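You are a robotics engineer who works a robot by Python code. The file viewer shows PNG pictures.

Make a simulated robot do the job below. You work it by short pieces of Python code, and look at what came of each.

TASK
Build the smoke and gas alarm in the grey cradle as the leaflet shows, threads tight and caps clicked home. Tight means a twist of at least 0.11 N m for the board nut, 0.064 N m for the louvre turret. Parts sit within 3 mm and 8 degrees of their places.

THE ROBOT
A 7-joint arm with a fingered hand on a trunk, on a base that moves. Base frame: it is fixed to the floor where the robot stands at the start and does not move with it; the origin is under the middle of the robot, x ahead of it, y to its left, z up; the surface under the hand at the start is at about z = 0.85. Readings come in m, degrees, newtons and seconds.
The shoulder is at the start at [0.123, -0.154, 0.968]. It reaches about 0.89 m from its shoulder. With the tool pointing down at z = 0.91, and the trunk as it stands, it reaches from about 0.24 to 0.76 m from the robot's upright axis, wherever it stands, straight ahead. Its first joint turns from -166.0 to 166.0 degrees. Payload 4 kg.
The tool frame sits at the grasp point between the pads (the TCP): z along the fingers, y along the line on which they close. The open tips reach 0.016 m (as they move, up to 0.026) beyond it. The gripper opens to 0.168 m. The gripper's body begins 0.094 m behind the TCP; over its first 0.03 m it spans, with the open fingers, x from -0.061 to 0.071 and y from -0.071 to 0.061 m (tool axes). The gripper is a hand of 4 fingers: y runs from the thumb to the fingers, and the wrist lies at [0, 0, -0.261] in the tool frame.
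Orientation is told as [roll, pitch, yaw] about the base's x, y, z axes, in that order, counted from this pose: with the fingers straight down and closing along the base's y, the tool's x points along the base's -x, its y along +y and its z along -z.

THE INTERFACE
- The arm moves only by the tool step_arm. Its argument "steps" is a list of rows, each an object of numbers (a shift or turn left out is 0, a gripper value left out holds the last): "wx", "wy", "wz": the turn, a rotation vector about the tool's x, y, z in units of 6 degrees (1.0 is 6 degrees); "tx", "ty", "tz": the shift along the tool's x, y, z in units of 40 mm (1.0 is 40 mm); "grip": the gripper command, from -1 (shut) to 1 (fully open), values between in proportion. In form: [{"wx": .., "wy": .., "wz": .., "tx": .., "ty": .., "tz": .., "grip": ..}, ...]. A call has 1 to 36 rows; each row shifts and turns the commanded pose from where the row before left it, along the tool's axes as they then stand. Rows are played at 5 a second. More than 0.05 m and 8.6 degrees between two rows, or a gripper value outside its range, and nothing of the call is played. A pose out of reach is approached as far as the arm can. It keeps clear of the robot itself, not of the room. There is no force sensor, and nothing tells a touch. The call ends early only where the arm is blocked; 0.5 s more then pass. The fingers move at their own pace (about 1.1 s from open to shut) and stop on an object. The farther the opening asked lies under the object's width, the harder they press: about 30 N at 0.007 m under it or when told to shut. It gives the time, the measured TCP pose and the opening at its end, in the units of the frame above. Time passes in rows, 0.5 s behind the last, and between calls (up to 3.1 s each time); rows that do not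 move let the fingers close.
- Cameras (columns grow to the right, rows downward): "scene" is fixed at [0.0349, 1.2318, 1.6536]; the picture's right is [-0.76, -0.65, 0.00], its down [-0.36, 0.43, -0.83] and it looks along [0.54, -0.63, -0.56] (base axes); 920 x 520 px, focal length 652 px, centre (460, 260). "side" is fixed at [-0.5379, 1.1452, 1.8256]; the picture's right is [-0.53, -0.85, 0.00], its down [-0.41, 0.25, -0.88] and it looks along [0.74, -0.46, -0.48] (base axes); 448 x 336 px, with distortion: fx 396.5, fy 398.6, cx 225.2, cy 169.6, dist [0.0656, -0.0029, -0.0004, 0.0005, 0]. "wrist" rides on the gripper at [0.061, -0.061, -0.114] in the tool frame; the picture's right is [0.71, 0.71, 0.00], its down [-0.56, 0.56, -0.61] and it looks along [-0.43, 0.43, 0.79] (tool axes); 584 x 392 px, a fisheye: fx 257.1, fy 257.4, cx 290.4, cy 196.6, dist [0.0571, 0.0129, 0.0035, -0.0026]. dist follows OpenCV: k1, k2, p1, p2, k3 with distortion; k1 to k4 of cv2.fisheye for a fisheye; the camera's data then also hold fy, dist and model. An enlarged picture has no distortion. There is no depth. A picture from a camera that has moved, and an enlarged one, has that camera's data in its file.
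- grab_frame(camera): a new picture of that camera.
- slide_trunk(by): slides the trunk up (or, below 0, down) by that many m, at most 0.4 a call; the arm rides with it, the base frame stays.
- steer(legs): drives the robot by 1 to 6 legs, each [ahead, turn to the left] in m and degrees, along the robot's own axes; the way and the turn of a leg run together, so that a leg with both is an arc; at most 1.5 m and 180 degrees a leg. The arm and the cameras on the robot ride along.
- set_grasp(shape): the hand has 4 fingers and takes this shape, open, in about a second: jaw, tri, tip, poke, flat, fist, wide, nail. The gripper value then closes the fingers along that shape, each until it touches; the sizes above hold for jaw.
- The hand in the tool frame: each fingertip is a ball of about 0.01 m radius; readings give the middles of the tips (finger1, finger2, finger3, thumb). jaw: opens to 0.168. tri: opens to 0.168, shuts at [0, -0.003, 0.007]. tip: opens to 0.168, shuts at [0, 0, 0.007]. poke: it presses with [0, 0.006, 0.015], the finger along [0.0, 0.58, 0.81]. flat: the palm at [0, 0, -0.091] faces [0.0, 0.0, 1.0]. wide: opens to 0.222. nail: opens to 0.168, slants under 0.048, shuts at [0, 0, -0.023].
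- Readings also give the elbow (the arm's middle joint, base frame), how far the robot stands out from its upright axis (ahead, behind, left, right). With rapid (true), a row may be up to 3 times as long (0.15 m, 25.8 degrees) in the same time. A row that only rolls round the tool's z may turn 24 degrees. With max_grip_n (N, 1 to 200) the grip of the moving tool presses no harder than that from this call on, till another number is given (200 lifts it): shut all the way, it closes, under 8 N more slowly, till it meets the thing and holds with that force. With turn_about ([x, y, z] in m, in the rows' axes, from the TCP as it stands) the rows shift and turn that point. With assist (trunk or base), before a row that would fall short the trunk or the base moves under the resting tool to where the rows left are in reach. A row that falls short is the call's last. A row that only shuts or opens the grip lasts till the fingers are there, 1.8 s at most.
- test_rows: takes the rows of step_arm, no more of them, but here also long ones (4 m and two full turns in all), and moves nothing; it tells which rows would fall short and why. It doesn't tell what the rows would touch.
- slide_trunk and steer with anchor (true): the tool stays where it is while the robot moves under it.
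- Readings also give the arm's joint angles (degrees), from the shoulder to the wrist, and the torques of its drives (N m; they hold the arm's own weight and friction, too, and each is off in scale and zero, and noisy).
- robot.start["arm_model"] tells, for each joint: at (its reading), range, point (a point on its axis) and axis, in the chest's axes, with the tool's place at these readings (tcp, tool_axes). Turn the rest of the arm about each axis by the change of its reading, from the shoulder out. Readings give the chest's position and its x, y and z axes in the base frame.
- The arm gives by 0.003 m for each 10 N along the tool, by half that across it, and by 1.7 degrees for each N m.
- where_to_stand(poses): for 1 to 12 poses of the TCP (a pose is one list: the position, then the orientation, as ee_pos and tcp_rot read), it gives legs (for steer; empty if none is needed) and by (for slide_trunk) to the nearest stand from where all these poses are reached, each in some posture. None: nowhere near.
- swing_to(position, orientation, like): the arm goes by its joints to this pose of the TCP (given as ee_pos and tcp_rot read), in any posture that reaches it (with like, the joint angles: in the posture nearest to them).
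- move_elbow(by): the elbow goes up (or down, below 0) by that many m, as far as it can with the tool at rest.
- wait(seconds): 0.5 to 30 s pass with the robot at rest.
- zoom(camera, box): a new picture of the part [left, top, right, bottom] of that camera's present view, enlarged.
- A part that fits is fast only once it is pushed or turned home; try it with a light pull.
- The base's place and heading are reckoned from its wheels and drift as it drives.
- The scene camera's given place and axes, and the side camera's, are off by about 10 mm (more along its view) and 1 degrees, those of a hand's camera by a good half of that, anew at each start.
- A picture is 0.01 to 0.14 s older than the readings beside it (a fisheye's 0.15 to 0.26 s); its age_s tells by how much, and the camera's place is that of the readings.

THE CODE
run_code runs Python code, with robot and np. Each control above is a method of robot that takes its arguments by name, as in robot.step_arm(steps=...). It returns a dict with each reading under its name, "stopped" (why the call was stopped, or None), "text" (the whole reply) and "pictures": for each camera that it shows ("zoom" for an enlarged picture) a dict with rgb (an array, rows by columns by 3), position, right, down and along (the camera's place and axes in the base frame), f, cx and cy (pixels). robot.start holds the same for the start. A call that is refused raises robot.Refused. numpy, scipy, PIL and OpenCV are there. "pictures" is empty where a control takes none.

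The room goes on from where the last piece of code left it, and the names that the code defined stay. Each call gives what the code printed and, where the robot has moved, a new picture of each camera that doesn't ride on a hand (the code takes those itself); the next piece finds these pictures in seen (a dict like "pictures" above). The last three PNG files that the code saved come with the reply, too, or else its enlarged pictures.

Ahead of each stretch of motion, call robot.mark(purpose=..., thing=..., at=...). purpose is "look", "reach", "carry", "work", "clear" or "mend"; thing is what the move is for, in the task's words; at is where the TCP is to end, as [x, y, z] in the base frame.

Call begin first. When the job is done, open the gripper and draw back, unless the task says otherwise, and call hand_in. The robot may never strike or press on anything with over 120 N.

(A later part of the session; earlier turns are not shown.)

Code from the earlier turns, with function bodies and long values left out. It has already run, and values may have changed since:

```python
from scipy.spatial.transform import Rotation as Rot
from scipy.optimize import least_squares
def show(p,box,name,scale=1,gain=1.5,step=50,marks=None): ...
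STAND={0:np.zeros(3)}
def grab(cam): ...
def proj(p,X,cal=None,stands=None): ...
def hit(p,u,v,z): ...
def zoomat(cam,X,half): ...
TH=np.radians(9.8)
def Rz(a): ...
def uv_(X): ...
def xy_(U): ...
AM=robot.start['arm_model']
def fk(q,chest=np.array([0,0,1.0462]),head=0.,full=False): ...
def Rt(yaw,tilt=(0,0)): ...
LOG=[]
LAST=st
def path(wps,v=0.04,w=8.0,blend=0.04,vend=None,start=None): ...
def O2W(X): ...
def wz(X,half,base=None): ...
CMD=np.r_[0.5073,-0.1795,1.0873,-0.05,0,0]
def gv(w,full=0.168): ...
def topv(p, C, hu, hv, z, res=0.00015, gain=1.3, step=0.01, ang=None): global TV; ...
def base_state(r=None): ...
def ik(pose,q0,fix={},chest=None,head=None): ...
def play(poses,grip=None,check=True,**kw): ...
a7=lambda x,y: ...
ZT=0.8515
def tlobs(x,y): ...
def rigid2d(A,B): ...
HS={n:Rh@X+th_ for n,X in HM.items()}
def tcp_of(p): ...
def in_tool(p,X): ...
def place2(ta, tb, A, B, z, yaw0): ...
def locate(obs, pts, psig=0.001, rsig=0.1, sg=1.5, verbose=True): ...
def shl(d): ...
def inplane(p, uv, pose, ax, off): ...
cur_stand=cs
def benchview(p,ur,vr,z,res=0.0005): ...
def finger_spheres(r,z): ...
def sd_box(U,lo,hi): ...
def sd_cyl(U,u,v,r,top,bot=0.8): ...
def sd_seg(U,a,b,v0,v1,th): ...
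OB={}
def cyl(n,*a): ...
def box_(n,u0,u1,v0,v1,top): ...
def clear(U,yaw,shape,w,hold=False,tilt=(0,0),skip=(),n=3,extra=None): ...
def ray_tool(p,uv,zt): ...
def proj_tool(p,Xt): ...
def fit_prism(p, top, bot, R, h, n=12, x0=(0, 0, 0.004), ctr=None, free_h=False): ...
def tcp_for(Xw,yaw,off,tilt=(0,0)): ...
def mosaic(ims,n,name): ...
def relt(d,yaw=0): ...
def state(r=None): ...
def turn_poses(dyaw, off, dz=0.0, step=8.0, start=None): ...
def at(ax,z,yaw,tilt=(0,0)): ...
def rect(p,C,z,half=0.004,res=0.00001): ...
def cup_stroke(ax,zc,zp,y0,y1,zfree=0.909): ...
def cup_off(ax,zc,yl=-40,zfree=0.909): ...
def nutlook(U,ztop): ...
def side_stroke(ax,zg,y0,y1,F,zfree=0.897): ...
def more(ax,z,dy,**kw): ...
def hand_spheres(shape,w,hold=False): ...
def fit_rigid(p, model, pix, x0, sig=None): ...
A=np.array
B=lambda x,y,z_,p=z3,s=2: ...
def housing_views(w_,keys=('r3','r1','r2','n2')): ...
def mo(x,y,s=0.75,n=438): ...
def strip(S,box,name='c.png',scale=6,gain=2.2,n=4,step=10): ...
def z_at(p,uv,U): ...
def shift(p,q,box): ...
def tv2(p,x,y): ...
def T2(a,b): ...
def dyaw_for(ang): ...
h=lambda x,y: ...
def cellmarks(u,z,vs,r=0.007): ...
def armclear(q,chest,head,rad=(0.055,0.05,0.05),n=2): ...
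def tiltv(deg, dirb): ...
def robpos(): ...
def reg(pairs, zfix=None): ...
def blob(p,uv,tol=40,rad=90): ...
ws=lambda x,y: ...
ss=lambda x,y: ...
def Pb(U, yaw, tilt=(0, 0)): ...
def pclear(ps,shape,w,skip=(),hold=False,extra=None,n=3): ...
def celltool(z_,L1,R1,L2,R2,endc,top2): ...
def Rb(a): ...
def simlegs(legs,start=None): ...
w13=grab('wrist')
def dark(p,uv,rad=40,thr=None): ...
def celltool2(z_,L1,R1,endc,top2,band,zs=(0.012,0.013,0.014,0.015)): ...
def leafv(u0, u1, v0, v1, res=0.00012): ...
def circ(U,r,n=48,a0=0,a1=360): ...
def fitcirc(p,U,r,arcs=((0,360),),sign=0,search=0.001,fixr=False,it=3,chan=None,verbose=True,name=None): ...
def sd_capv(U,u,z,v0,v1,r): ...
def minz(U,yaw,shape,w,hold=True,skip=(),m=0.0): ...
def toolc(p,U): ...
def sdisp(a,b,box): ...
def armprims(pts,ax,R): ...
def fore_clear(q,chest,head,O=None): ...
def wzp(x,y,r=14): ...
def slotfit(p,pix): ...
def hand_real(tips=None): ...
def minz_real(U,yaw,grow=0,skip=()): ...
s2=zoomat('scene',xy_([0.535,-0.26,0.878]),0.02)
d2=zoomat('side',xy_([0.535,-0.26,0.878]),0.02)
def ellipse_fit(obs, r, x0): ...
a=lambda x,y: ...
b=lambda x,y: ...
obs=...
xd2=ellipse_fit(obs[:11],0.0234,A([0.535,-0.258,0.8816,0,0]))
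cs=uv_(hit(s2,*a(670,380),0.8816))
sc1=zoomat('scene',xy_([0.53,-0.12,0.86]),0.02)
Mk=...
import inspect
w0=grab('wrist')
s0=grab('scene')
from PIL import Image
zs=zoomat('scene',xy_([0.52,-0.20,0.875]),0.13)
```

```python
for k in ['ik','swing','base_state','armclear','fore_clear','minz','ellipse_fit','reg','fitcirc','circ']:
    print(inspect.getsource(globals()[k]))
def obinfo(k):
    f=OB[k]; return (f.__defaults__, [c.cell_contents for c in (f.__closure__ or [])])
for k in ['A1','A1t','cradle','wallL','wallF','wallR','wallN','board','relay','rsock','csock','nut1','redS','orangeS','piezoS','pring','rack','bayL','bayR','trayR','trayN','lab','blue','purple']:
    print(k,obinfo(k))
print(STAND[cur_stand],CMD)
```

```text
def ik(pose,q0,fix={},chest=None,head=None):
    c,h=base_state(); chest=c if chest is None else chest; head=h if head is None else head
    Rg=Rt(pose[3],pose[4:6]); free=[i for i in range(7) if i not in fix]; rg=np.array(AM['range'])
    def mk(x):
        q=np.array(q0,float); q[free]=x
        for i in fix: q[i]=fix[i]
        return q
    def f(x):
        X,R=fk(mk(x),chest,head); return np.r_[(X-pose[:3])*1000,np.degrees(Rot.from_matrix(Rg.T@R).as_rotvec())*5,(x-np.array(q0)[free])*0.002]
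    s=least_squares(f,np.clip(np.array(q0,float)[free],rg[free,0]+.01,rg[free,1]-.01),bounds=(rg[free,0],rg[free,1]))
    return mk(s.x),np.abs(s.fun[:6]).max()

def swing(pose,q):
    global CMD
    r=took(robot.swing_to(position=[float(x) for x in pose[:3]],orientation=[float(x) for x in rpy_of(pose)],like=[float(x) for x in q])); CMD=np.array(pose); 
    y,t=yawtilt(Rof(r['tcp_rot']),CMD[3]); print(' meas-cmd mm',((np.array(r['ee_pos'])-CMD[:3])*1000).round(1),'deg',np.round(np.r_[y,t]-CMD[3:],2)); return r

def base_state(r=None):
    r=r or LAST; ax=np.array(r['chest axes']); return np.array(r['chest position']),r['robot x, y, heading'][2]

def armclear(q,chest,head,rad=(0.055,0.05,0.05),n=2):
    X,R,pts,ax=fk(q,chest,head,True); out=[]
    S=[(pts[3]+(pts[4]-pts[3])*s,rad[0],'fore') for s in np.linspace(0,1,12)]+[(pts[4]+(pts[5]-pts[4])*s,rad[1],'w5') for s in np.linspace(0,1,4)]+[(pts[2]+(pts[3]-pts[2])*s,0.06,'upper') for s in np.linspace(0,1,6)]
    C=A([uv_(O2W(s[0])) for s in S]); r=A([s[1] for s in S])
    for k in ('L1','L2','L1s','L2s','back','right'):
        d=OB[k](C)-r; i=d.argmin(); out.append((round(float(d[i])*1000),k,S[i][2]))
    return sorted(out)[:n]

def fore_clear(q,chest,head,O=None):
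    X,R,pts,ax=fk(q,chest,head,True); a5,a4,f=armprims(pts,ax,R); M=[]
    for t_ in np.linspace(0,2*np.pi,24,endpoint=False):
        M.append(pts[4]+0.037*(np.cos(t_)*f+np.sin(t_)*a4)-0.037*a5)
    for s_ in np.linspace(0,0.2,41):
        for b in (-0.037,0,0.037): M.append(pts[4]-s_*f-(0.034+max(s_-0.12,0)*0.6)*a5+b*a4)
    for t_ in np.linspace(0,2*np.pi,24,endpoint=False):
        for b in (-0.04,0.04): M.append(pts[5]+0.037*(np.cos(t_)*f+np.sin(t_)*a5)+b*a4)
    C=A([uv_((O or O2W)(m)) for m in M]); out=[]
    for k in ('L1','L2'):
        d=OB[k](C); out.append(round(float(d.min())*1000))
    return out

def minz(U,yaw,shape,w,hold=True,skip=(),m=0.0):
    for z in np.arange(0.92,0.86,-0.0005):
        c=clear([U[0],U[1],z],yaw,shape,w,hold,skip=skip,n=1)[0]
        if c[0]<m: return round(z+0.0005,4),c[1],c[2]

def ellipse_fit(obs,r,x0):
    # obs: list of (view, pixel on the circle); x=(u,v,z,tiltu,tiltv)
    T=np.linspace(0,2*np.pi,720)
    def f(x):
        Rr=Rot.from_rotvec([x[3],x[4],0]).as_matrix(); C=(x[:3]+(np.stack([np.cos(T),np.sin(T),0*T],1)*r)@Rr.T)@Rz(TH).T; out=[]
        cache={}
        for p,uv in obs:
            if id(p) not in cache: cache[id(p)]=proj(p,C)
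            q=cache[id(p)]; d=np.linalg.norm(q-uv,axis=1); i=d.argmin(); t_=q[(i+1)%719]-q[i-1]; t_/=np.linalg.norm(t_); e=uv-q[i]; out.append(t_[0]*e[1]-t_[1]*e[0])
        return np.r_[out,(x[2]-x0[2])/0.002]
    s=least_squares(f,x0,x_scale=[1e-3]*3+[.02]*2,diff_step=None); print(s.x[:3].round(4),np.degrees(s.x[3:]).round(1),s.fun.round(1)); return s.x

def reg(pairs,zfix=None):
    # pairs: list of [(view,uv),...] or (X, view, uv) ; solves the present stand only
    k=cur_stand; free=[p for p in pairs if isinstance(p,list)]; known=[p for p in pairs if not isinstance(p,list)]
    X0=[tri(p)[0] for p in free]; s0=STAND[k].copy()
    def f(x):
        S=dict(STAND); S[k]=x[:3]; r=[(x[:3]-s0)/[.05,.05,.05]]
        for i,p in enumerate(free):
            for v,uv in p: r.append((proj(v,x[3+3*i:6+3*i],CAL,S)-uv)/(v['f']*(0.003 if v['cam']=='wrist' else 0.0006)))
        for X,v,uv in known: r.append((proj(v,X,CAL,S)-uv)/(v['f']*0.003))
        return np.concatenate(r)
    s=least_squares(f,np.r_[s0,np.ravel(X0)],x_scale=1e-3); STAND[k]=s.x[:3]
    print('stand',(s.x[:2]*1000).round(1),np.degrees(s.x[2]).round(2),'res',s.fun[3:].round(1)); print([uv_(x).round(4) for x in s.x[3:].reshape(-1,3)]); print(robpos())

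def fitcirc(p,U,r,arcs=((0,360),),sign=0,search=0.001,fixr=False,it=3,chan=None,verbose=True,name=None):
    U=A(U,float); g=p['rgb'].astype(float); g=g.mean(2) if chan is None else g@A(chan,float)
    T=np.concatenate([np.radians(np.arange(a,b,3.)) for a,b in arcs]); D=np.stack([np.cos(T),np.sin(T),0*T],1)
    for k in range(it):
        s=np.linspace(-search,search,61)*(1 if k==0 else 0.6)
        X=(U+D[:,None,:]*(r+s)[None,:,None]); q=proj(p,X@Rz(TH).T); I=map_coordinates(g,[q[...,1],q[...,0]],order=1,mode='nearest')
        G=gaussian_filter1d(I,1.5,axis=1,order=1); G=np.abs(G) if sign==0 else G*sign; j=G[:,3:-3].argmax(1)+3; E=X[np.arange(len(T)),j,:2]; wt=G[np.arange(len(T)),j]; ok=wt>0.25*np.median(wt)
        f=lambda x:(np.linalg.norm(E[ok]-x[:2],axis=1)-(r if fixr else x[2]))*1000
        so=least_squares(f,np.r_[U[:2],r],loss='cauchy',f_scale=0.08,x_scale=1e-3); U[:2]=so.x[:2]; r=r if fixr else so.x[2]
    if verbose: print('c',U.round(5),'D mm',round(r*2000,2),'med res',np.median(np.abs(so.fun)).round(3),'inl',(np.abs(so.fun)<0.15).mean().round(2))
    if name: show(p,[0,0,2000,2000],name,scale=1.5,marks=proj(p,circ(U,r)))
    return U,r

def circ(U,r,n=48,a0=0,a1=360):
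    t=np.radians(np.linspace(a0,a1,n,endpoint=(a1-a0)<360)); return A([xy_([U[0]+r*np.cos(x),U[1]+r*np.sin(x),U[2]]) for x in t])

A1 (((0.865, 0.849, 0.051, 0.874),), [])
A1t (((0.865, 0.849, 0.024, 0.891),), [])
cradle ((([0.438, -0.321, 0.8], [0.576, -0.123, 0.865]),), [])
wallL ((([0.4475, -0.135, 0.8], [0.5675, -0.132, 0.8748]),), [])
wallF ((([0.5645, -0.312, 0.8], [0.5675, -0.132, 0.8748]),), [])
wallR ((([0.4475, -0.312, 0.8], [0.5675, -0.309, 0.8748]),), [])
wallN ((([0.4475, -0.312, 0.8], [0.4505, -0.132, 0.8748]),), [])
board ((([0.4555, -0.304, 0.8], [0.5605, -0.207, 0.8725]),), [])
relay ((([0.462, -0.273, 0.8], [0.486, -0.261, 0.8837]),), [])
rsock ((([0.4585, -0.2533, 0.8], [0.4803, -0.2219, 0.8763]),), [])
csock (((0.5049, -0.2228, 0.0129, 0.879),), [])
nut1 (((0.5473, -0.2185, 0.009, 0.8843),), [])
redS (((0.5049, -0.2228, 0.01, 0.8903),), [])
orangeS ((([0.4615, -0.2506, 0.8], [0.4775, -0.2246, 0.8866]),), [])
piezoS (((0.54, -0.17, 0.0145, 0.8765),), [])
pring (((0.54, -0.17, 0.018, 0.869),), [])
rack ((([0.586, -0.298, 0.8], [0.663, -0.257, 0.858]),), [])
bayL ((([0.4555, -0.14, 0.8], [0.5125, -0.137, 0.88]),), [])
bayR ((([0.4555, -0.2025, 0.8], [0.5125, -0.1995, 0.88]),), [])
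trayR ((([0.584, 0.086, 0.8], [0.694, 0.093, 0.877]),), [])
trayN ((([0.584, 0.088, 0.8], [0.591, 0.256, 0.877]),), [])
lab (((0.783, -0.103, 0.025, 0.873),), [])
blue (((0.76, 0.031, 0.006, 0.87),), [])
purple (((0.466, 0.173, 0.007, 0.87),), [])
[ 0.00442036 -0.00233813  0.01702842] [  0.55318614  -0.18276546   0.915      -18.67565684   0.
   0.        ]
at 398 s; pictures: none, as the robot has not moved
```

```python
DC=A([0.5296,-0.2474,0.8823])
z1=zoomat('scene',xy_(DC),0.03); z2=zoomat('side',xy_(DC),0.03)
print(z1['rgb'].shape,z2['rgb'].shape)
show(z1,[200,60,720,460],'a.png',scale=2.2,gain=2.6,marks=proj(z1,circ(DC,0.0234,24)))
show(z2,[0,0,2000,2000],'b.png',scale=2,gain=2.6,marks=proj(z2,circ(DC,0.0234,24)))
res=[]
for du in (0,-0.003,-0.006):
  for dv in (0,-0.003,-0.006):
    for yaw in (8,12,16,20,24):
        U=DC[:2]+[du,dv]; ang=np.radians(yaw+215.2+45+90*np.arange(4))
        # radius needed so that every ball clears the disc by 1.5 mm
        for r_ in np.arange(0.033,0.05,0.0005):
            B_=U+r_*np.stack([np.cos(ang),np.sin(ang)],1)
            if (np.linalg.norm(B_-DC[:2],axis=1)>0.0234+0.0097+0.0015).all(): break
        w_=2*(r_-0.0095)
        c1=clear([U[0],U[1],0.8925],yaw,'jaw',w_,skip=('board',),n=3); c2=clear([U[0],U[1],0.889],yaw,'jaw',0.0455,skip=('board',),n=3)
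        print(du,dv,yaw,round(w_,4),c1,'|',c2)
```

```text
(520, 920, 3) (333, 448, 3)
0 0 8 0.051 [(-0.9, 'nut1', 'f29'), (-0.4, 'orangeS', 'f17'), (1.0, 'wallF', 'f39')] | [(-2.0, 'wallF', 'f39'), (-1.9, 'nut1', 'f28'), (-1.0, 'orangeS', 'f17')]
0 0 12 0.051 [(-0.4, 'orangeS', 'f17'), (1.0, 'wallF', 'f39'), (1.4, 'nut1', 'f29')] | [(-2.0, 'wallF', 'f39'), (-0.9, 'orangeS', 'f17'), (0.4, 'nut1', 'f28')]
0 0 16 0.051 [(-0.2, 'orangeS', 'f17'), (0.3, 'relay', 'f18'), (1.0, 'wallF', 'f39')] | [(-2.0, 'wallF', 'f39'), (-0.7, 'orangeS', 'f17'), (0.2, 'relay', 'f17')]
0 0 20 0.051 [(-1.6, 'relay', 'f18'), (0.7, 'csock', 'f29'), (0.9, 'orangeS', 'f17')] | [(-1.8, 'wallF', 'f39'), (-1.7, 'csock', 'f29'), (-1.7, 'relay', 'f17')]
0 0 24 0.051 [(-2.8, 'relay', 'f18'), (-1.1, 'redS', 'f29'), (-1.0, 'csock', 'f29')] | [(-3.7, 'csock', 'f29'), (-2.8, 'relay', 'f17'), (-2.2, 'redS', 'f28')]
0 -0.003 8 0.057 [(-1.7, 'orangeS', 'f17'), (-1.0, 'nut1', 'f29'), (1.0, 'wallF', 'f39')] | [(-3.0, 'nut1', 'f28'), (-2.0, 'wallF', 'f39'), (-1.0, 'orangeS', 'f17')]
0 -0.003 12 0.057 [(-1.6, 'orangeS', 'f17'), (-0.6, 'relay', 'f18'), (1.0, 'wallF', 'f39')] | [(-2.0, 'wallF', 'f39'), (-0.9, 'orangeS', 'f17'), (-0.5, 'nut1', 'f28')]
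0 -0.003 16 0.057 [(-2.9, 'relay', 'f18'), (-0.5, 'orangeS', 'f17'), (1.0, 'wallF', 'f39')] | [(-2.0, 'wallF', 'f39'), (-1.8, 'relay', 'f18'), (-0.4, 'csock', 'f29')]
0 -0.003 20 0.057 [(-4.5, 'relay', 'f18'), (0.3, 'csock', 'f29'), (0.8, 'redS', 'f29')] | [(-3.0, 'relay', 'f17'), (-2.5, 'csock', 'f29'), (-1.8, 'wallF', 'f39')]
0 -0.003 24 0.057 [(-5.0, 'relay', 'f18'), (-1.8, 'redS', 'f29'), (-1.5, 'csock', 'f29')] | [(-4.5, 'csock', 'f29'), (-3.8, 'redS', 'f28'), (-3.4, 'relay', 'f17')]
0 -0.006 8 0.063 [(-4.0, 'orangeS', 'f18'), (-1.1, 'nut1', 'f29'), (-0.5, 'relay', 'f18')] | [(-3.6, 'nut1', 'f28'), (-2.0, 'wallF', 'f39'), (-0.9, 'orangeS', 'f17')]
0 -0.006 12 0.063 [(-3.0, 'relay', 'f18'), (-2.8, 'orangeS', 'f18'), (1.4, 'wallF', 'f39')] | [(-2.2, 'relay', 'f18'), (-2.0, 'wallF', 'f39'), (-1.1, 'nut1', 'f28')]
0 -0.006 16 0.063 [(-5.1, 'relay', 'f19'), (-0.7, 'orangeS', 'f18'), (1.4, 'wallF', 'f39')] | [(-3.5, 'relay', 'f18'), (-2.0, 'wallF', 'f39'), (-0.8, 'csock', 'f29')]
0 -0.006 20 0.062 [(-5.5, 'relay', 'f19'), (-0.2, 'csock', 'f29'), (0.1, 'redS', 'f29')] | [(-3.9, 'relay', 'f18'), (-2.9, 'csock', 'f29'), (-2.4, 'redS', 'f28')]
0 -0.006 24 0.062 [(-5.3, 'relay', 'f18'), (-2.6, 'redS', 'f28'), (-2.0, 'csock', 'f29')] | [(-5.0, 'redS', 'f28'), (-4.8, 'csock', 'f29'), (-3.5, 'relay', 'f18')]
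-0.003 0 8 0.057 [(-4.3, 'orangeS', 'f18'), (1.0, 'wallF', 'f39'), (2.5, 'rsock', 'f18')] | [(-3.4, 'orangeS', 'f17'), (-0.5, 'wallF', 'f39'), (0.8, 'nut1', 'f28')]
-0.003 0 12 0.057 [(-4.3, 'orangeS', 'f18'), (1.0, 'wallF', 'f39'), (1.9, 'relay', 'f18')] | [(-3.4, 'orangeS', 'f17'), (-0.5, 'wallF', 'f39'), (-0.3, 'csock', 'f29')]
-0.003 0 16 0.057 [(-3.9, 'orangeS', 'f18'), (-0.6, 'relay', 'f18'), (1.0, 'wallF', 'f39')] | [(-3.2, 'orangeS', 'f17'), (-2.3, 'csock', 'f29'), (-0.9, 'relay', 'f18')]
-0.003 0 20 0.057 [(-2.9, 'relay', 'f18'), (-2.6, 'orangeS', 'f18'), (-0.3, 'csock', 'f29')] | [(-4.2, 'csock', 'f29'), (-3.0, 'relay', 'f18'), (-2.2, 'redS', 'f28')]
-0.003 0 24 0.057 [(-4.6, 'relay', 'f18'), (-2.3, 'redS', 'f29'), (-1.8, 'csock', 'f29')] | [(-5.8, 'csock', 'f29'), (-4.6, 'relay', 'f18'), (-4.5, 'redS', 'f28')]
-0.003 -0.003 8 0.057 [(-4.3, 'orangeS', 'f18'), (1.0, 'wallF', 'f39'), (1.8, 'nut1', 'f29')] | [(-3.4, 'orangeS', 'f17'), (-0.5, 'wallF', 'f39'), (-0.2, 'nut1', 'f28')]
-0.003 -0.003 12 0.057 [(-4.1, 'orangeS', 'f18'), (-0.7, 'relay', 'f18'), (1.0, 'wallF', 'f39')] | [(-3.3, 'orangeS', 'f17'), (-1.4, 'relay', 'f18'), (-1.1, 'csock', 'f29')]
-0.003 -0.003 16 0.057 [(-3.0, 'relay', 'f18'), (-2.9, 'orangeS', 'f18'), (0.2, 'csock', 'f29')] | [(-3.6, 'relay', 'f18'), (-3.1, 'csock', 'f29'), (-2.3, 'orangeS', 'f17')]
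-0.003 -0.003 20 0.057 [(-4.7, 'relay', 'f18'), (-1.8, 'redS', 'f29'), (-1.5, 'csock', 'f29')] | [(-5.3, 'relay', 'f18'), (-5.0, 'csock', 'f29'), (-3.9, 'redS', 'f28')]
-0.003 -0.003 24 0.058 [(-5.8, 'relay', 'f19'), (-4.1, 'redS', 'f29'), (-2.6, 'csock', 'f29')] | [(-6.4, 'csock', 'f29'), (-6.4, 'redS', 'f28'), (-6.1, 'relay', 'f18')]
-0.003 -0.006 8 0.063 [(-6.4, 'orangeS', 'f18'), (-0.6, 'relay', 'f19'), (0.9, 'rsock', 'f19')] | [(-3.3, 'orangeS', 'f17'), (-1.8, 'relay', 'f18'), (-0.7, 'nut1', 'f28')]
-0.003 -0.006 12 0.062 [(-4.6, 'orangeS', 'f18'), (-3.4, 'relay', 'f19'), (1.0, 'wallF', 'f39')] | [(-4.0, 'relay', 'f18'), (-2.4, 'orangeS', 'f17'), (-1.5, 'csock', 'f29')]
-0.003 -0.006 16 0.062 [(-6.0, 'relay', 'f19'), (-2.1, 'orangeS', 'f18'), (-0.2, 'csock', 'f29')] | [(-5.8, 'relay', 'f18'), (-3.5, 'csock', 'f29'), (-2.7, 'redS', 'f28')]
-0.003 -0.006 20 0.061 [(-7.5, 'relay', 'f19'), (-2.7, 'redS', 'f29'), (-2.0, 'csock', 'f29')] | [(-6.7, 'relay', 'f18'), (-5.4, 'csock', 'f29'), (-5.3, 'redS', 'f28')]
-0.003 -0.006 24 0.06 [(-6.8, 'relay', 'f19'), (-5.4, 'redS', 'f29'), (-3.1, 'csock', 'f29')] | [(-7.8, 'redS', 'f28'), (-6.6, 'csock', 'f29'), (-6.3, 'relay', 'f18')]
-0.006 0 8 0.063 [(-8.1, 'orangeS', 'f18'), (-0.2, 'rsock', 'f19'), (1.0, 'wallF', 'f39')] | [(-5.5, 'orangeS', 'f17'), (-0.9, 'csock', 'f29'), (0.1, 'rsock', 'f18')]
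-0.006 0 12 0.063 [(-8.1, 'orangeS', 'f18'), (-0.2, 'rsock', 'f19'), (1.0, 'wallF', 'f39')] | [(-5.5, 'orangeS', 'f17'), (-2.9, 'csock', 'f29'), (-0.6, 'redS', 'f29')]
-0.006 0 16 0.063 [(-7.7, 'orangeS', 'f18'), (-0.8, 'relay', 'f18'), (-0.2, 'rsock', 'f19')] | [(-5.2, 'orangeS', 'f17'), (-4.7, 'csock', 'f29'), (-2.8, 'redS', 'f29')]
-0.006 0 20 0.062 [(-5.4, 'orangeS', 'f18'), (-3.1, 'relay', 'f18'), (-1.3, 'bayR', 'f29')] | [(-6.1, 'csock', 'f29'), (-4.9, 'redS', 'f29'), (-4.0, 'orangeS', 'f17')]
-0.006 0 24 0.062 [(-5.6, 'relay', 'f19'), (-2.6, 'orangeS', 'f18'), (-2.6, 'redS', 'f29')] | [(-7.0, 'redS', 'f29'), (-6.7, 'csock', 'f29'), (-6.2, 'relay', 'f18')]
-0.006 -0.003 8 0.062 [(-8.0, 'orangeS', 'f18'), (-0.1, 'rsock', 'f19'), (1.0, 'wallF', 'f39')] | [(-5.5, 'orangeS', 'f17'), (-1.8, 'csock', 'f29'), (0.1, 'rsock', 'f18')]
-0.006 -0.003 12 0.063 [(-7.8, 'orangeS', 'f18'), (-0.7, 'relay', 'f18'), (-0.2, 'rsock', 'f19')] | [(-5.3, 'orangeS', 'f17'), (-3.7, 'csock', 'f29'), (-2.0, 'relay', 'f18')]
-0.006 -0.003 16 0.063 [(-5.7, 'orangeS', 'f18'), (-3.3, 'relay', 'f19'), (-0.5, 'csock', 'f29')] | [(-5.5, 'csock', 'f29'), (-4.5, 'relay', 'f18'), (-4.1, 'orangeS', 'f17')]
-0.006 -0.003 20 0.063 [(-5.9, 'relay', 'f19'), (-2.9, 'orangeS', 'f18'), (-2.6, 'redS', 'f29')] | [(-6.7, 'relay', 'f18'), (-6.6, 'csock', 'f29'), (-6.5, 'redS', 'f28')]
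-0.006 -0.003 24 0.064 [(-7.9, 'relay', 'f19'), (-4.5, 'redS', 'f29'), (-2.8, 'csock', 'f29')] | [(-8.8, 'redS', 'f28'), (-8.2, 'relay', 'f18'), (-6.7, 'csock', 'f29')]
-0.006 -0.006 8 0.062 [(-7.8, 'orangeS', 'f18'), (-0.6, 'relay', 'f19'), (-0.1, 'rsock', 'f19')] | [(-5.3, 'orangeS', 'f17'), (-2.4, 'relay', 'f18'), (-2.2, 'csock', 'f29')]
-0.006 -0.006 12 0.062 [(-5.8, 'orangeS', 'f18'), (-3.4, 'relay', 'f19'), (-0.2, 'csock', 'f29')] | [(-4.9, 'relay', 'f18'), (-4.2, 'csock', 'f29'), (-4.2, 'orangeS', 'f17')]
-0.006 -0.006 16 0.063 [(-6.1, 'relay', 'f19'), (-3.1, 'orangeS', 'f18'), (-2.2, 'redS', 'f29')] | [(-7.1, 'relay', 'f18'), (-5.9, 'csock', 'f29'), (-5.5, 'redS', 'f28')]
-0.006 -0.006 20 0.064 [(-7.9, 'relay', 'f19'), (-4.4, 'redS', 'f29'), (-2.8, 'csock', 'f29')] | [(-8.7, 'relay', 'f18'), (-8.0, 'redS', 'f28'), (-6.7, 'csock', 'f29')]
-0.006 -0.006 24 0.065 [(-7.9, 'relay', 'f19'), (-6.6, 'redS', 'f29'), (-3.2, 'csock', 'f29')] | [(-10.5, 'redS', 'f28'), (-8.6, 'relay', 'f18'), (-6.7, 'csock', 'f29')]
at 398 s; pictures: a.png, b.png
```

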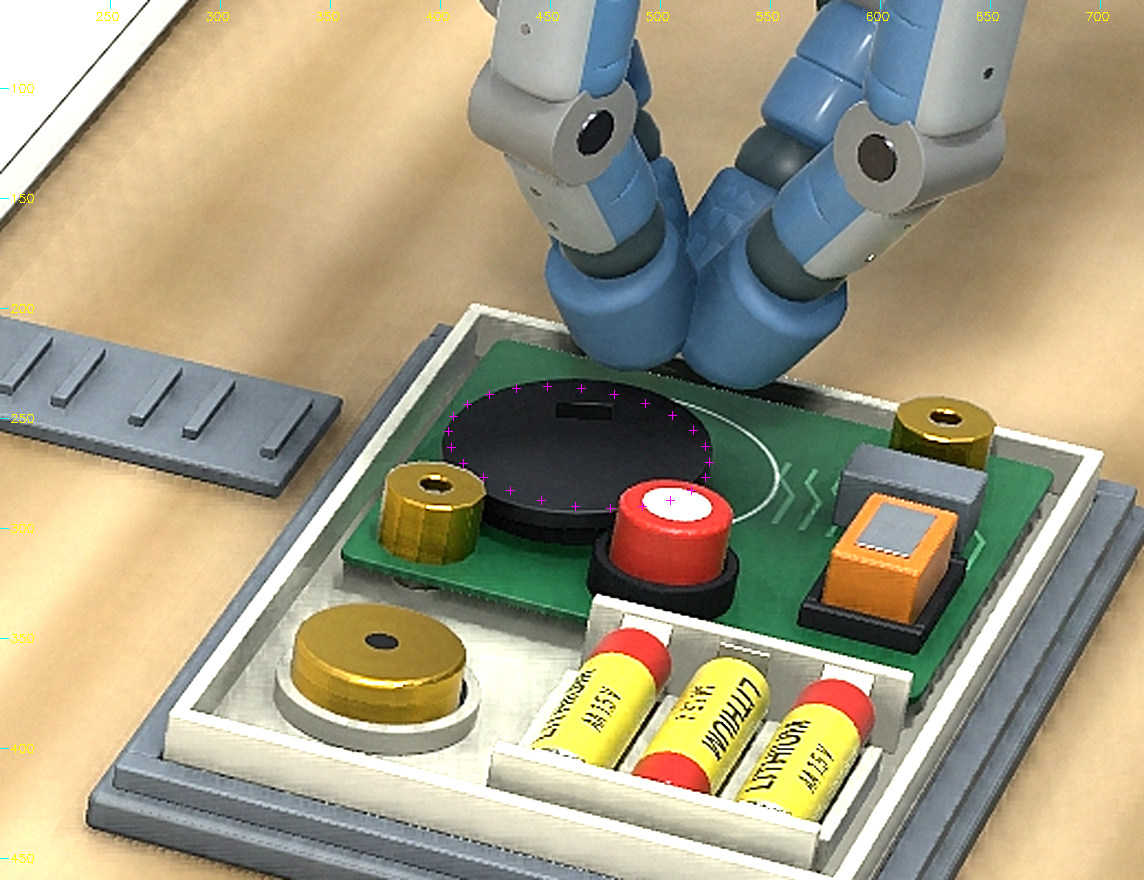

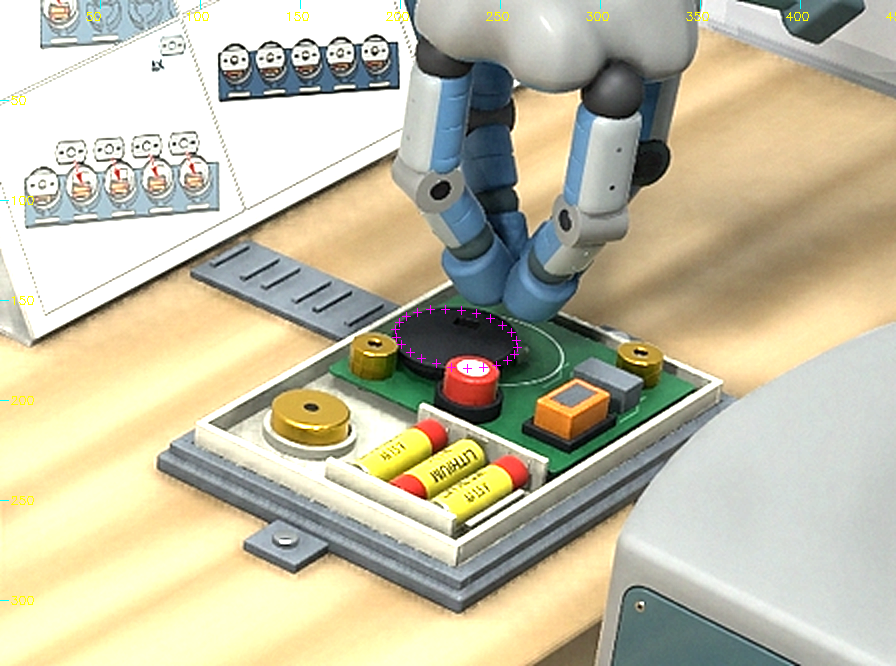

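```python
box_('peg',0.5098,0.5148,-0.2713,-0.2623,0.8763)
keys=['wallF','wallR','relay','rsock','csock','nut1','nut2','redS','orangeS','peg']
def minz_f(U,yaw,w,keys=keys,m=0.0):
    S,N=hand_spheres('jaw',w); S=S[:40]; C0=A([U[0],U[1],0])+S[:,:3]@(Rz(-TH)@Rt(yaw)).T
    zz=np.arange(0.8885,0.902,0.0005); C=(C0[None]+A([0,0,1])*zz[:,None,None]).reshape(-1,3); best=(0.8885,None)
    for k in keys:
        d=(OB[k](C).reshape(len(zz),-1)-S[:,3]).min(1); bad=np.where(d<m)[0]
        if len(bad) and zz[bad[-1]]+0.0005>best[0]: best=(round(zz[bad[-1]]+0.0005,4),k)
    return best
def marg(U,yaw,w,z,keys=keys):
    S,N=hand_spheres('jaw',w); S=S[:40]; C=A([U[0],U[1],z])+S[:,:3]@(Rz(-TH)@Rt(yaw)).T
    return min((round(float((OB[k](C)-S[:,3]).min())*1000,1),k) for k in keys)
out=[]
for u in np.arange(0.514,0.538,0.002):
    for v in np.arange(-0.284,-0.254,0.002):
        for yaw in range(0,90,5):
            m=marg((u,v),yaw,0.045,0.889); out.append((m[0],round(u,3),round(v,3),yaw,m[1]))
out.sort(reverse=True)
for o in out[:25]: print(o)
```

```text
(2.7, np.float64(0.522), np.float64(-0.274), 55, 'redS')
(2.6, np.float64(0.526), np.float64(-0.272), 60, 'redS')
(2.5, np.float64(0.524), np.float64(-0.272), 60, 'nut1')
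(1.8, np.float64(0.528), np.float64(-0.272), 60, 'redS')
(1.8, np.float64(0.524), np.float64(-0.274), 55, 'redS')
(1.7, np.float64(0.528), np.float64(-0.276), 55, 'peg')
(1.7, np.float64(0.526), np.float64(-0.276), 55, 'wallR')
(1.7, np.float64(0.524), np.float64(-0.276), 55, 'wallR')
(1.7, np.float64(0.522), np.float64(-0.276), 55, 'wallR')
(1.6, np.float64(0.528), np.float64(-0.274), 60, 'wallR')
(1.6, np.float64(0.526), np.float64(-0.274), 60, 'wallR')
(1.6, np.float64(0.524), np.float64(-0.274), 60, 'wallR')
(1.5, np.float64(0.52), np.float64(-0.274), 55, 'nut2')
(1.5, np.float64(0.52), np.float64(-0.276), 55, 'orangeS')
(1.4, np.float64(0.53), np.float64(-0.274), 60, 'wallF')
(1.1, np.float64(0.53), np.float64(-0.272), 60, 'redS')
(1.1, np.float64(0.53), np.float64(-0.276), 55, 'peg')
(1.1, np.float64(0.522), np.float64(-0.272), 60, 'orangeS')
(1.1, np.float64(0.522), np.float64(-0.274), 60, 'orangeS')
(1.0, np.float64(0.526), np.float64(-0.274), 55, 'redS')
(1.0, np.float64(0.522), np.float64(-0.272), 55, 'redS')
(0.9, np.float64(0.528), np.float64(-0.272), 65, 'nut1')
(0.9, np.float64(0.526), np.float64(-0.27), 60, 'redS')
(0.8, np.float64(0.532), np.float64(-0.276), 55, 'peg')
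(0.8, np.float64(0.526), np.float64(-0.278), 55, 'wallR')
at 398 s; pictures: none, as the robot has not moved
```

```python
print(AM['range'])
q0=A(LAST['joint angles']); ch,hd=base_state()
for j1 in (51,65,80,95):
    q,e=ik(Pb([0.5296,-0.2474,0.889],101),q0+[0,0,0,-10,0,0,-118],fix={0:j1}); X,R_,pts,ax=fk(q,ch,hd,True); q2,e2=ik(CMD,q0,fix={0:j1}); pts2=fk(q2,ch,hd,True)[2]
    print(j1,q.round(0),round(e,2),'elbow now',pts2[3].round(3))
for tl in (40,45,50,55):
    Q=Pb([0.553,-0.116,0.883],54.8,tiltv(tl,270))
    for j1 in (20,40,60,80):
        q,e=ik(Q,A([j1,-60,0,110,-40,60,-100]),fix={0:j1}); print(tl,q.round(0),round(e,2))
    print(clear([0.553,-0.116,0.883],54.8,'jaw',0.044,tilt=tiltv(tl,270),n=4))
```

```text
[[-164.0, 164.0], [-135.0, 135.0], [-84.0, 118.0], [2.0, 147.0], [-84.0, 84.0], [-115.0, 115.0], [-172.0, 172.0]]
51 [  51.  -97.    0.  145.   -0.   34. -138.] 0.0 elbow now [ 0.414 -0.343  1.369]
65 [  65. -109.    8.  136.   -0.   36. -140.] 0.0 elbow now [ 0.406 -0.342  1.366]
80 [  80. -120.   14.  127.   -0.   39. -144.] 0.0 elbow now [ 0.393 -0.337  1.36 ]
95 [  95. -131.   20.  117.   -0.   42. -148.] 0.0 elbow now [ 0.376 -0.329  1.35 ]
40 [  20. -100.   44.   97.   37.   76.  -91.] 0.0
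40 [  40. -121.   59.   71.   73.   82. -127.] 7.76
40 [  60. -135.   60.   66.   66.   79. -126.] 26.4
40 [  80. -135.   55.   69.   28.   79. -106.] 98.61
[(5.5, 'A5', 'f33'), (7.6, 'wallL', 'f19'), (9.1, 'wallF', 'th9'), (9.9, 'cradle', 'f29')]
45 [  20. -103.   52.   87.   56.   81. -108.] 0.0
45 [  40. -122.   61.   71.   76.   82. -129.] 19.16
45 [  60. -135.   61.   67.   68.   79. -128.] 38.37
45 [  80. -135.   55.   69.   31.   79. -108.] 112.8
[(1.8, 'A5', 'f33'), (8.1, 'cradle', 'f39'), (9.4, 'wallL', 'f19'), (10.8, 'wallF', 'th9')]
50 [  20. -105.   61.   78.   81.   84. -131.] 7.61
50 [  40. -123.   62.   72.   79.   81. -131.] 30.59
50 [  60. -135.   62.   68.   71.   78. -130.] 50.84
50 [  80. -135.   56.   70.   34.   79. -110.] 126.24
[(-0.2, 'A5', 'f33'), (6.3, 'cradle', 'f29'), (11.1, 'wallL', 'f19'), (12.5, 'wallF', 'th9')]
55 [  20. -106.   63.   78.   83.   83. -133.] 19.14
55 [  40. -124.   64.   72.   82.   81. -134.] 42.27
55 [  60. -135.   64.   68.   75.   78. -134.] 63.96
55 [  80. -135.   57.   70.   38.   79. -113.] 138.65
[(-0.1, 'A5', 'f33'), (4.3, 'cradle', 'f29'), (12.7, 'wallL', 'f19'), (13.3, 'floor', 'f29')]
at 398 s; pictures: none, as the robot has not moved
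```

```python
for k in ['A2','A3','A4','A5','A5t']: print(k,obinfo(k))
for tl in (40,45,50):
    Q=Pb([0.553,-0.116,0.883],54.8,tiltv(tl,270))
    for j1 in (-40,-20,0,10,20):
        q,e=ik(Q,A([j1,-60,20,110,20,80,-100]),fix={0:j1}); print(tl,q.round(0),round(e,2))
im=topv(grab('scene'),[0.58,-0.12],0.16,0.2,ZT+0.005,res=0.0004,gain=1.8,step=0.02)
zz=zoomat('scene',xy_([0.58,-0.10,0.86]),0.11)
im=topv(zz,[0.57,-0.09],0.13,0.15,ZT,res=0.0003,gain=1.8,step=0.02); Image.fromarray(im).save('a.png')
```

```text
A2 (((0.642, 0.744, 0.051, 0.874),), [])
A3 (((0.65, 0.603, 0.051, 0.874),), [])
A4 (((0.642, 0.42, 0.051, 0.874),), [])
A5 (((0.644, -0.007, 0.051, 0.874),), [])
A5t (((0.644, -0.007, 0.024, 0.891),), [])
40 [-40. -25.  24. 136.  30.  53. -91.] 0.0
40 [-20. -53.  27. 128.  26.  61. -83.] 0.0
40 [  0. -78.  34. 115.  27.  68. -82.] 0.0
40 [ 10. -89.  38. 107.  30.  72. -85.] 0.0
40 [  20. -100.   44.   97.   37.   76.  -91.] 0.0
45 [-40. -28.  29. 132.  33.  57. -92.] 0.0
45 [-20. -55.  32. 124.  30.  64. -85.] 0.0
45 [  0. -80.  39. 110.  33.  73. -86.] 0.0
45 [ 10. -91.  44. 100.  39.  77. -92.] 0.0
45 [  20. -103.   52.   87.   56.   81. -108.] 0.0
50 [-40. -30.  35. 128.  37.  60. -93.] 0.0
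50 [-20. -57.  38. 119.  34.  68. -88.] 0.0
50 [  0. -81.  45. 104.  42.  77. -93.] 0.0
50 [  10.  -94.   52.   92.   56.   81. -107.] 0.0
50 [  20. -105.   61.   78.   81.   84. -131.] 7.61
at 398 s; pictures: a.png
```

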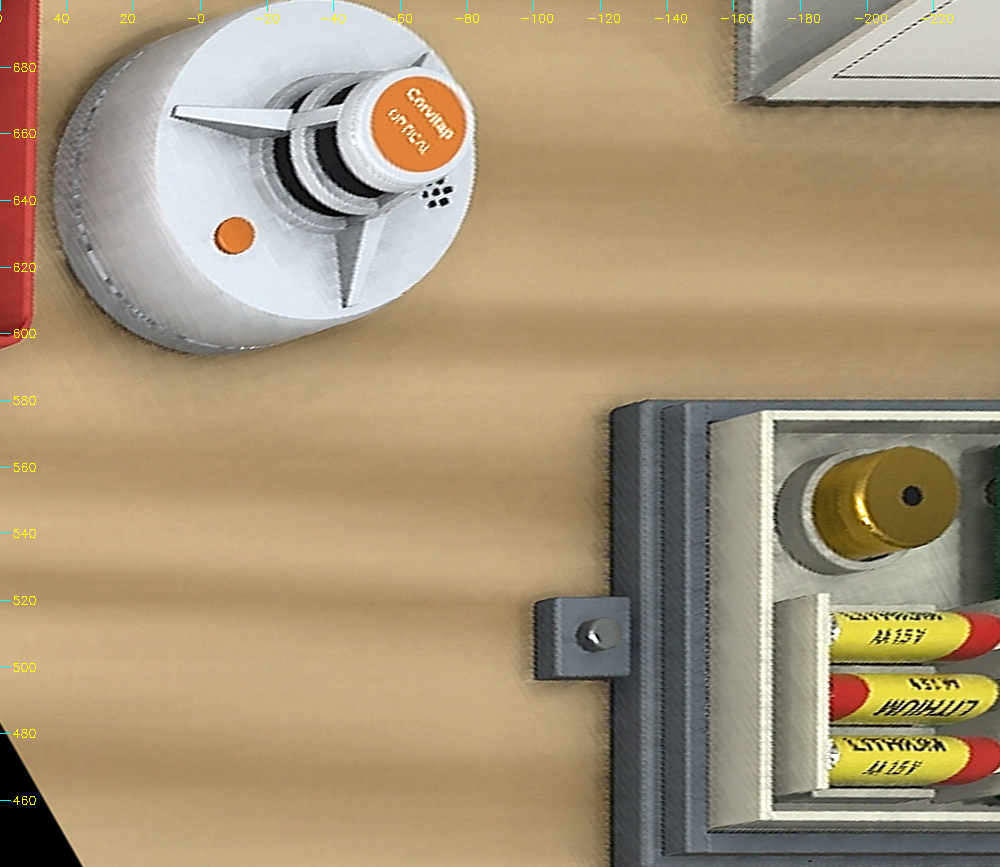

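```python
robot.mark(purpose='mend',thing='chamber base',at=[float(x) for x in Pb([0.5296,-0.2474,0.890],11)[:3]])
ps=path([Pb([0.5296,-0.2474,0.912],11)],v=0.012,w=8)
print(len(ps),pclear(ps,'jaw',0.052))
r=play(ps,grip=gv(0.052),max_grip_n=200); state()
w1=grab('wrist'); z1=wz(xy_([0.525,-0.247,0.88]),0.055,w1)
show(z1,[0,0,2000,2000],'a.png',scale=1.8,gain=1.8,marks=np.vstack([proj(z1,circ(DC,0.0234,24)),proj(z1,A([xy_(HS[k]) for k in HS]))]))
print(HS)
```

```text
6 [(12.3, 'redS', 'f29', 5), (12.8, 'nut1', 'f29', 3), (14.0, 'orangeS', 'f18', 3)]
t 400.0 stopped None ee [0.556, -0.1609, 0.9103] [-0.3, -0.2, 10.0] w 0.051 
 q [62.3, -107.2, 2.5, 136.6, 0.3, 41.0, -49.4] tau [-0.13, 0.24, -7.0, -4.74, -0.05, 0.06, -0.03] chest [0.2389, -0.2311, 1.1032]
 meas-cmd mm [-0.9 -0.1 -1.7] deg [-0.02 -0.26 -0.25]
tips [[35.4, 0.3, 6.7], [0.2, 35.1, 6.9], [-36.1, -0.2, 6.0], [0.3, -35.5, 7.2]]
{'hFL': array([ 0.49514293, -0.23097166,  0.87472089]), 'hFR': array([ 0.46324729, -0.05458965,  0.87465496]), 'hNL': array([ 0.61251742, -0.20957916,  0.87462402]), 'hNR': array([ 0.58058156, -0.0333726 ,  0.87463762]), 'r1NR': array([ 0.53168559, -0.10124273,  0.86548481]), 'r1NL': array([ 0.53194373, -0.10410375,  0.86438685]), 'r1FR': array([ 0.52086006, -0.10320986,  0.86561619]), 'r2NR': array([ 0.50588562, -0.05902968,  0.86551429]), 'r2NL': array([ 0.50684084, -0.06432692,  0.86549436]), 'r2FL': array([ 0.49614561, -0.06625569,  0.86540535]), 'r2FR': array([ 0.49512809, -0.06091924,  0.86543677]), 'r3NR': array([ 0.49648547, -0.10759774,  0.8654984 ]), 'r3NL': array([ 0.49671882, -0.11091424,  0.86438685]), 'r3FL': array([ 0.48598238, -0.11249598,  0.86438685]), 'r3FR': array([ 0.48580753, -0.10960631,  0.86542964]), 's1': array([ 0.5764803 , -0.1222051 ,  0.87074362]), 's2': array([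 0.51679595, -0.205632  ,  0.87025378]), 'b3': array([ 0.54790023, -0.1757407 ,  0.87050865]), 'b4': array([ 0.59495671, -0.19567349,  0.87071952]), 's1t': array([ 0.57654205, -0.12203142,  0.88242599]), 's2b': array([ 0.51679595, -0.205632  ,  0.8723    ]), 's2t': array([ 0.51679595, -0.205632  ,  0.8824    ]), 's1b': array([ 0.5764803, -0.1222051,  0.8723   ])}
at 400 s; pictures: scene, side, a.png
```

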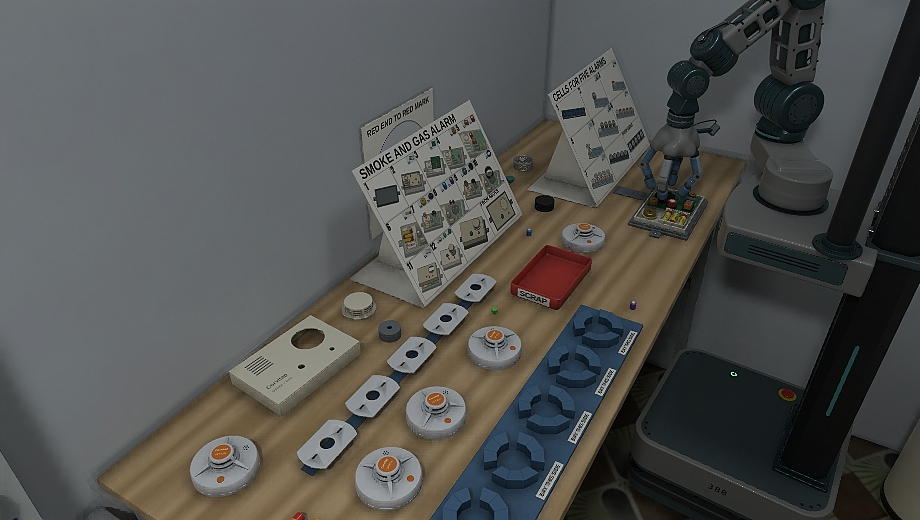

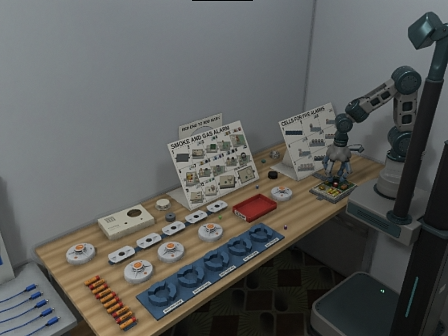

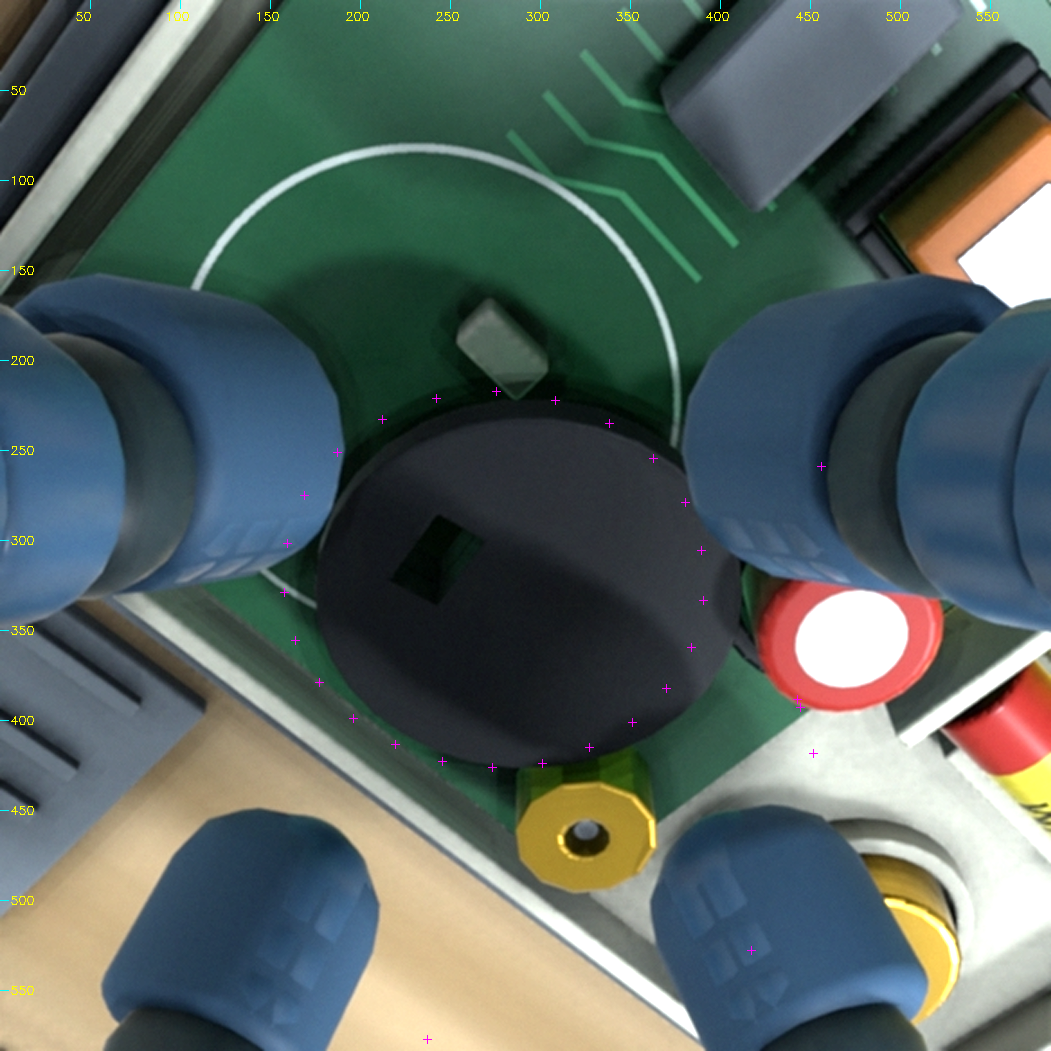

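```python
Uw,rw=fitcirc(z1,[0.5243,-0.2668,0.8723],0.0285,arcs=((150,285),),sign=-1,search=0.002)
Un,rn=fitcirc(z1,[0.5473,-0.2185,0.884],0.009,sign=-1,search=0.002,chan=[1,0,0])
Ur,rr=fitcirc(z1,[0.5049,-0.2228,0.890],0.0062,sign=-1,search=0.002,chan=[0,1,0])
print('peg top corners',[uv_(hit(z1,x/1.8,y/1.8,0.8763)).round(4) for x,y in [(458,337),(487,313),(546,365),(514,398)]])
print('wallF top',[uv_(hit(z1,x/1.8,y/1.8,0.8747)).round(4) for x,y in [(300,740),(320,735),(620,985),(640,977)]])
print('relay',[uv_(hit(z1,x/1.8,y/1.8,0.8837)).round(4) for x,y in [(663,95),(755,208)]])
z2=wz(xy_([0.529,-0.244,0.882]),0.03,w1)
show(z2,[0,0,2000,2000],'a.png',scale=1.8,gain=3.2)
print(uv_(O2W(A(LAST['ee_pos']))))
```

```text
c [ 0.52334 -0.26451  0.8723 ] D mm 55.72 med res 0.005 inl 1.0
c [ 0.54482 -0.21618  0.884  ] D mm 17.29 med res 0.139 inl 0.52
c [ 0.50254 -0.21987  0.89   ] D mm 11.96 med res 0.021 inl 1.0
peg top corners [array([ 0.5135, -0.2691,  0.8763]), array([ 0.5096, -0.2688,  0.8763]), array([ 0.509 , -0.2607,  0.8763]), array([ 0.5138, -0.2604,  0.8763])]
wallF top [array([ 0.5646, -0.2468,  0.8747]), array([ 0.5622, -0.2456,  0.8747]), array([ 0.5637, -0.1867,  0.8747]), array([ 0.5606, -0.186 ,  0.8747])]
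relay [array([ 0.483 , -0.2732,  0.8837]), array([ 0.4831, -0.26  ,  0.8837])]
[ 0.52869371 -0.24734544  0.9103    ]
at 400 s; pictures: a.png
```

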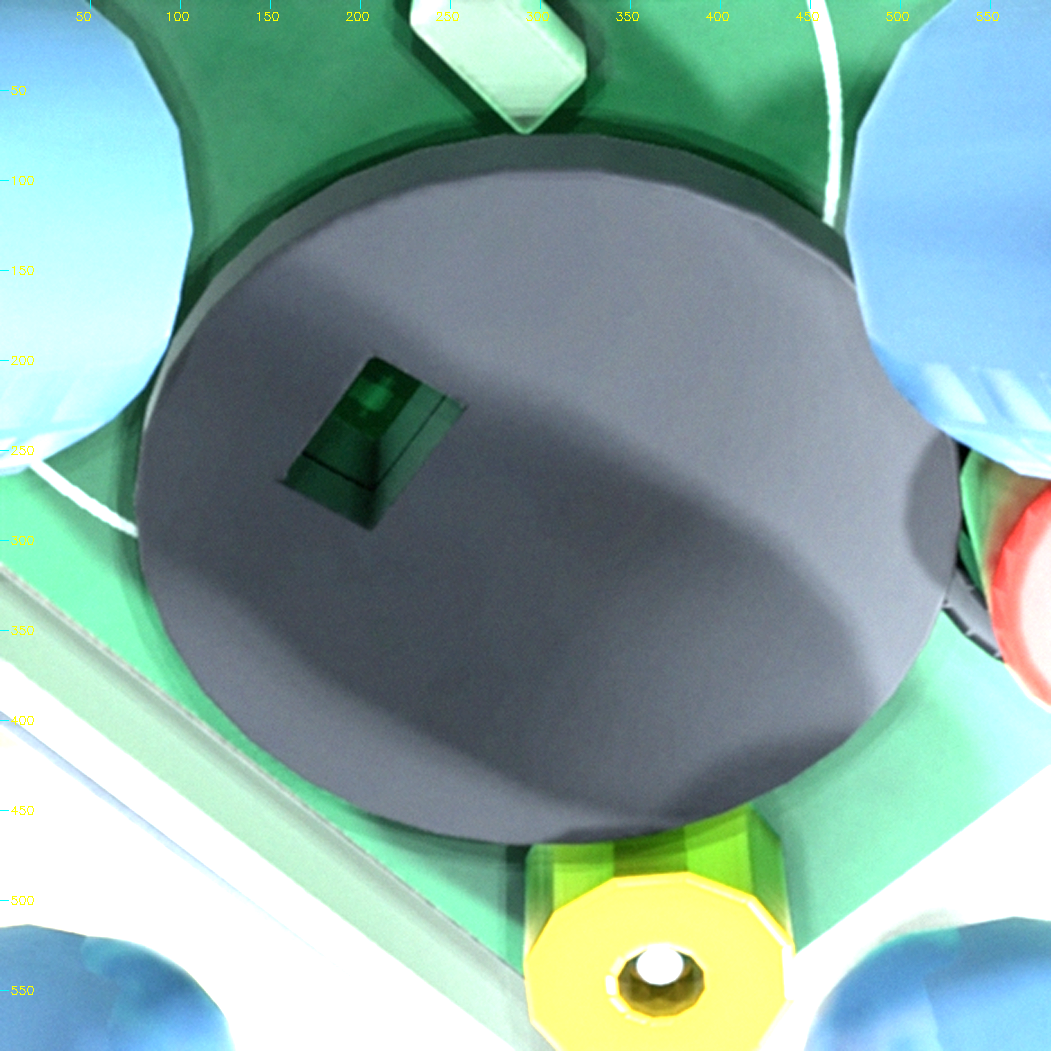

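```python
pp=[(560,170),(450,180),(350,216),(270,265),(190,360),(148,450),(141,540),(165,650),(220,720),(330,803),(440,838),(560,843),(700,822),(800,778),(870,720),(925,640),(958,530),(800,232),(700,186)]
obs=[(z2,A([x/1.8,y/1.8])) for x,y in pp]
x=ellipse_fit(obs,0.0234,A([0.529,-0.243,0.882,0,0]))
U_,r_=fitcirc(z2,[x[0],x[1],0.8816],0.0234,arcs=((-60,120),),sign=1,search=0.001)
U_,r_=fitcirc(z2,[x[0],x[1],0.8779],0.0234,arcs=((200,250),),sign=0,search=0.0008,fixr=True)
sl=[uv_(hit(z2,a_/1.8,b_/1.8,0.8816)) for a_,b_ in [(373,356),(468,405),(371,530),(278,482)]]
print(A(sl).round(4), np.mean(sl,0), np.degrees(np.arctan2(*(np.mean(sl,0)[:2]-x[:2])[::-1])))
zs=zoomat('scene',xy_(DC),0.03)
Rr=Rot.from_rotvec([x[3],x[4],0]).as_matrix(); T_=np.linspace(0,2*np.pi,24,endpoint=False); Cc=(x[:3]+(np.stack([np.cos(T_),np.sin(T_),0*T_],1)*0.0234)@Rr.T)@Rz(TH).T
show(zs,[350,180,620,360],'b.png',scale=4,gain=3,marks=proj(zs,Cc))
show(z2,[0,0,2000,2000],'a.png',scale=1.4,gain=3.2,marks=proj(z2,Cc))
```

```text
[ 0.527  -0.2442  0.8849] [-6.2  3. ] [-0.9  0.7  0.4  0.8 -1.9 -0.3 -0.8  2.9 -0.   0.6 -0.8 -3.2 -0.1  2.2
  1.7 -0.3 -1.5 -0.2  1.   1.5]
c [ 0.52662 -0.24509  0.8816 ] D mm 48.87 med res 0.11 inl 0.57
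c [ 0.52755 -0.24406  0.8779 ] D mm 46.8 med res 0.143 inl 0.53
[[ 0.5273 -0.2584  0.8816]
 [ 0.5256 -0.2526  0.8816]
 [ 0.5353 -0.2508  0.8816]
 [ 0.5369 -0.2567  0.8816]] [ 0.53125824 -0.25464542  0.8816    ] -67.9400432085642
at 400 s; pictures: b.png, a.png
```

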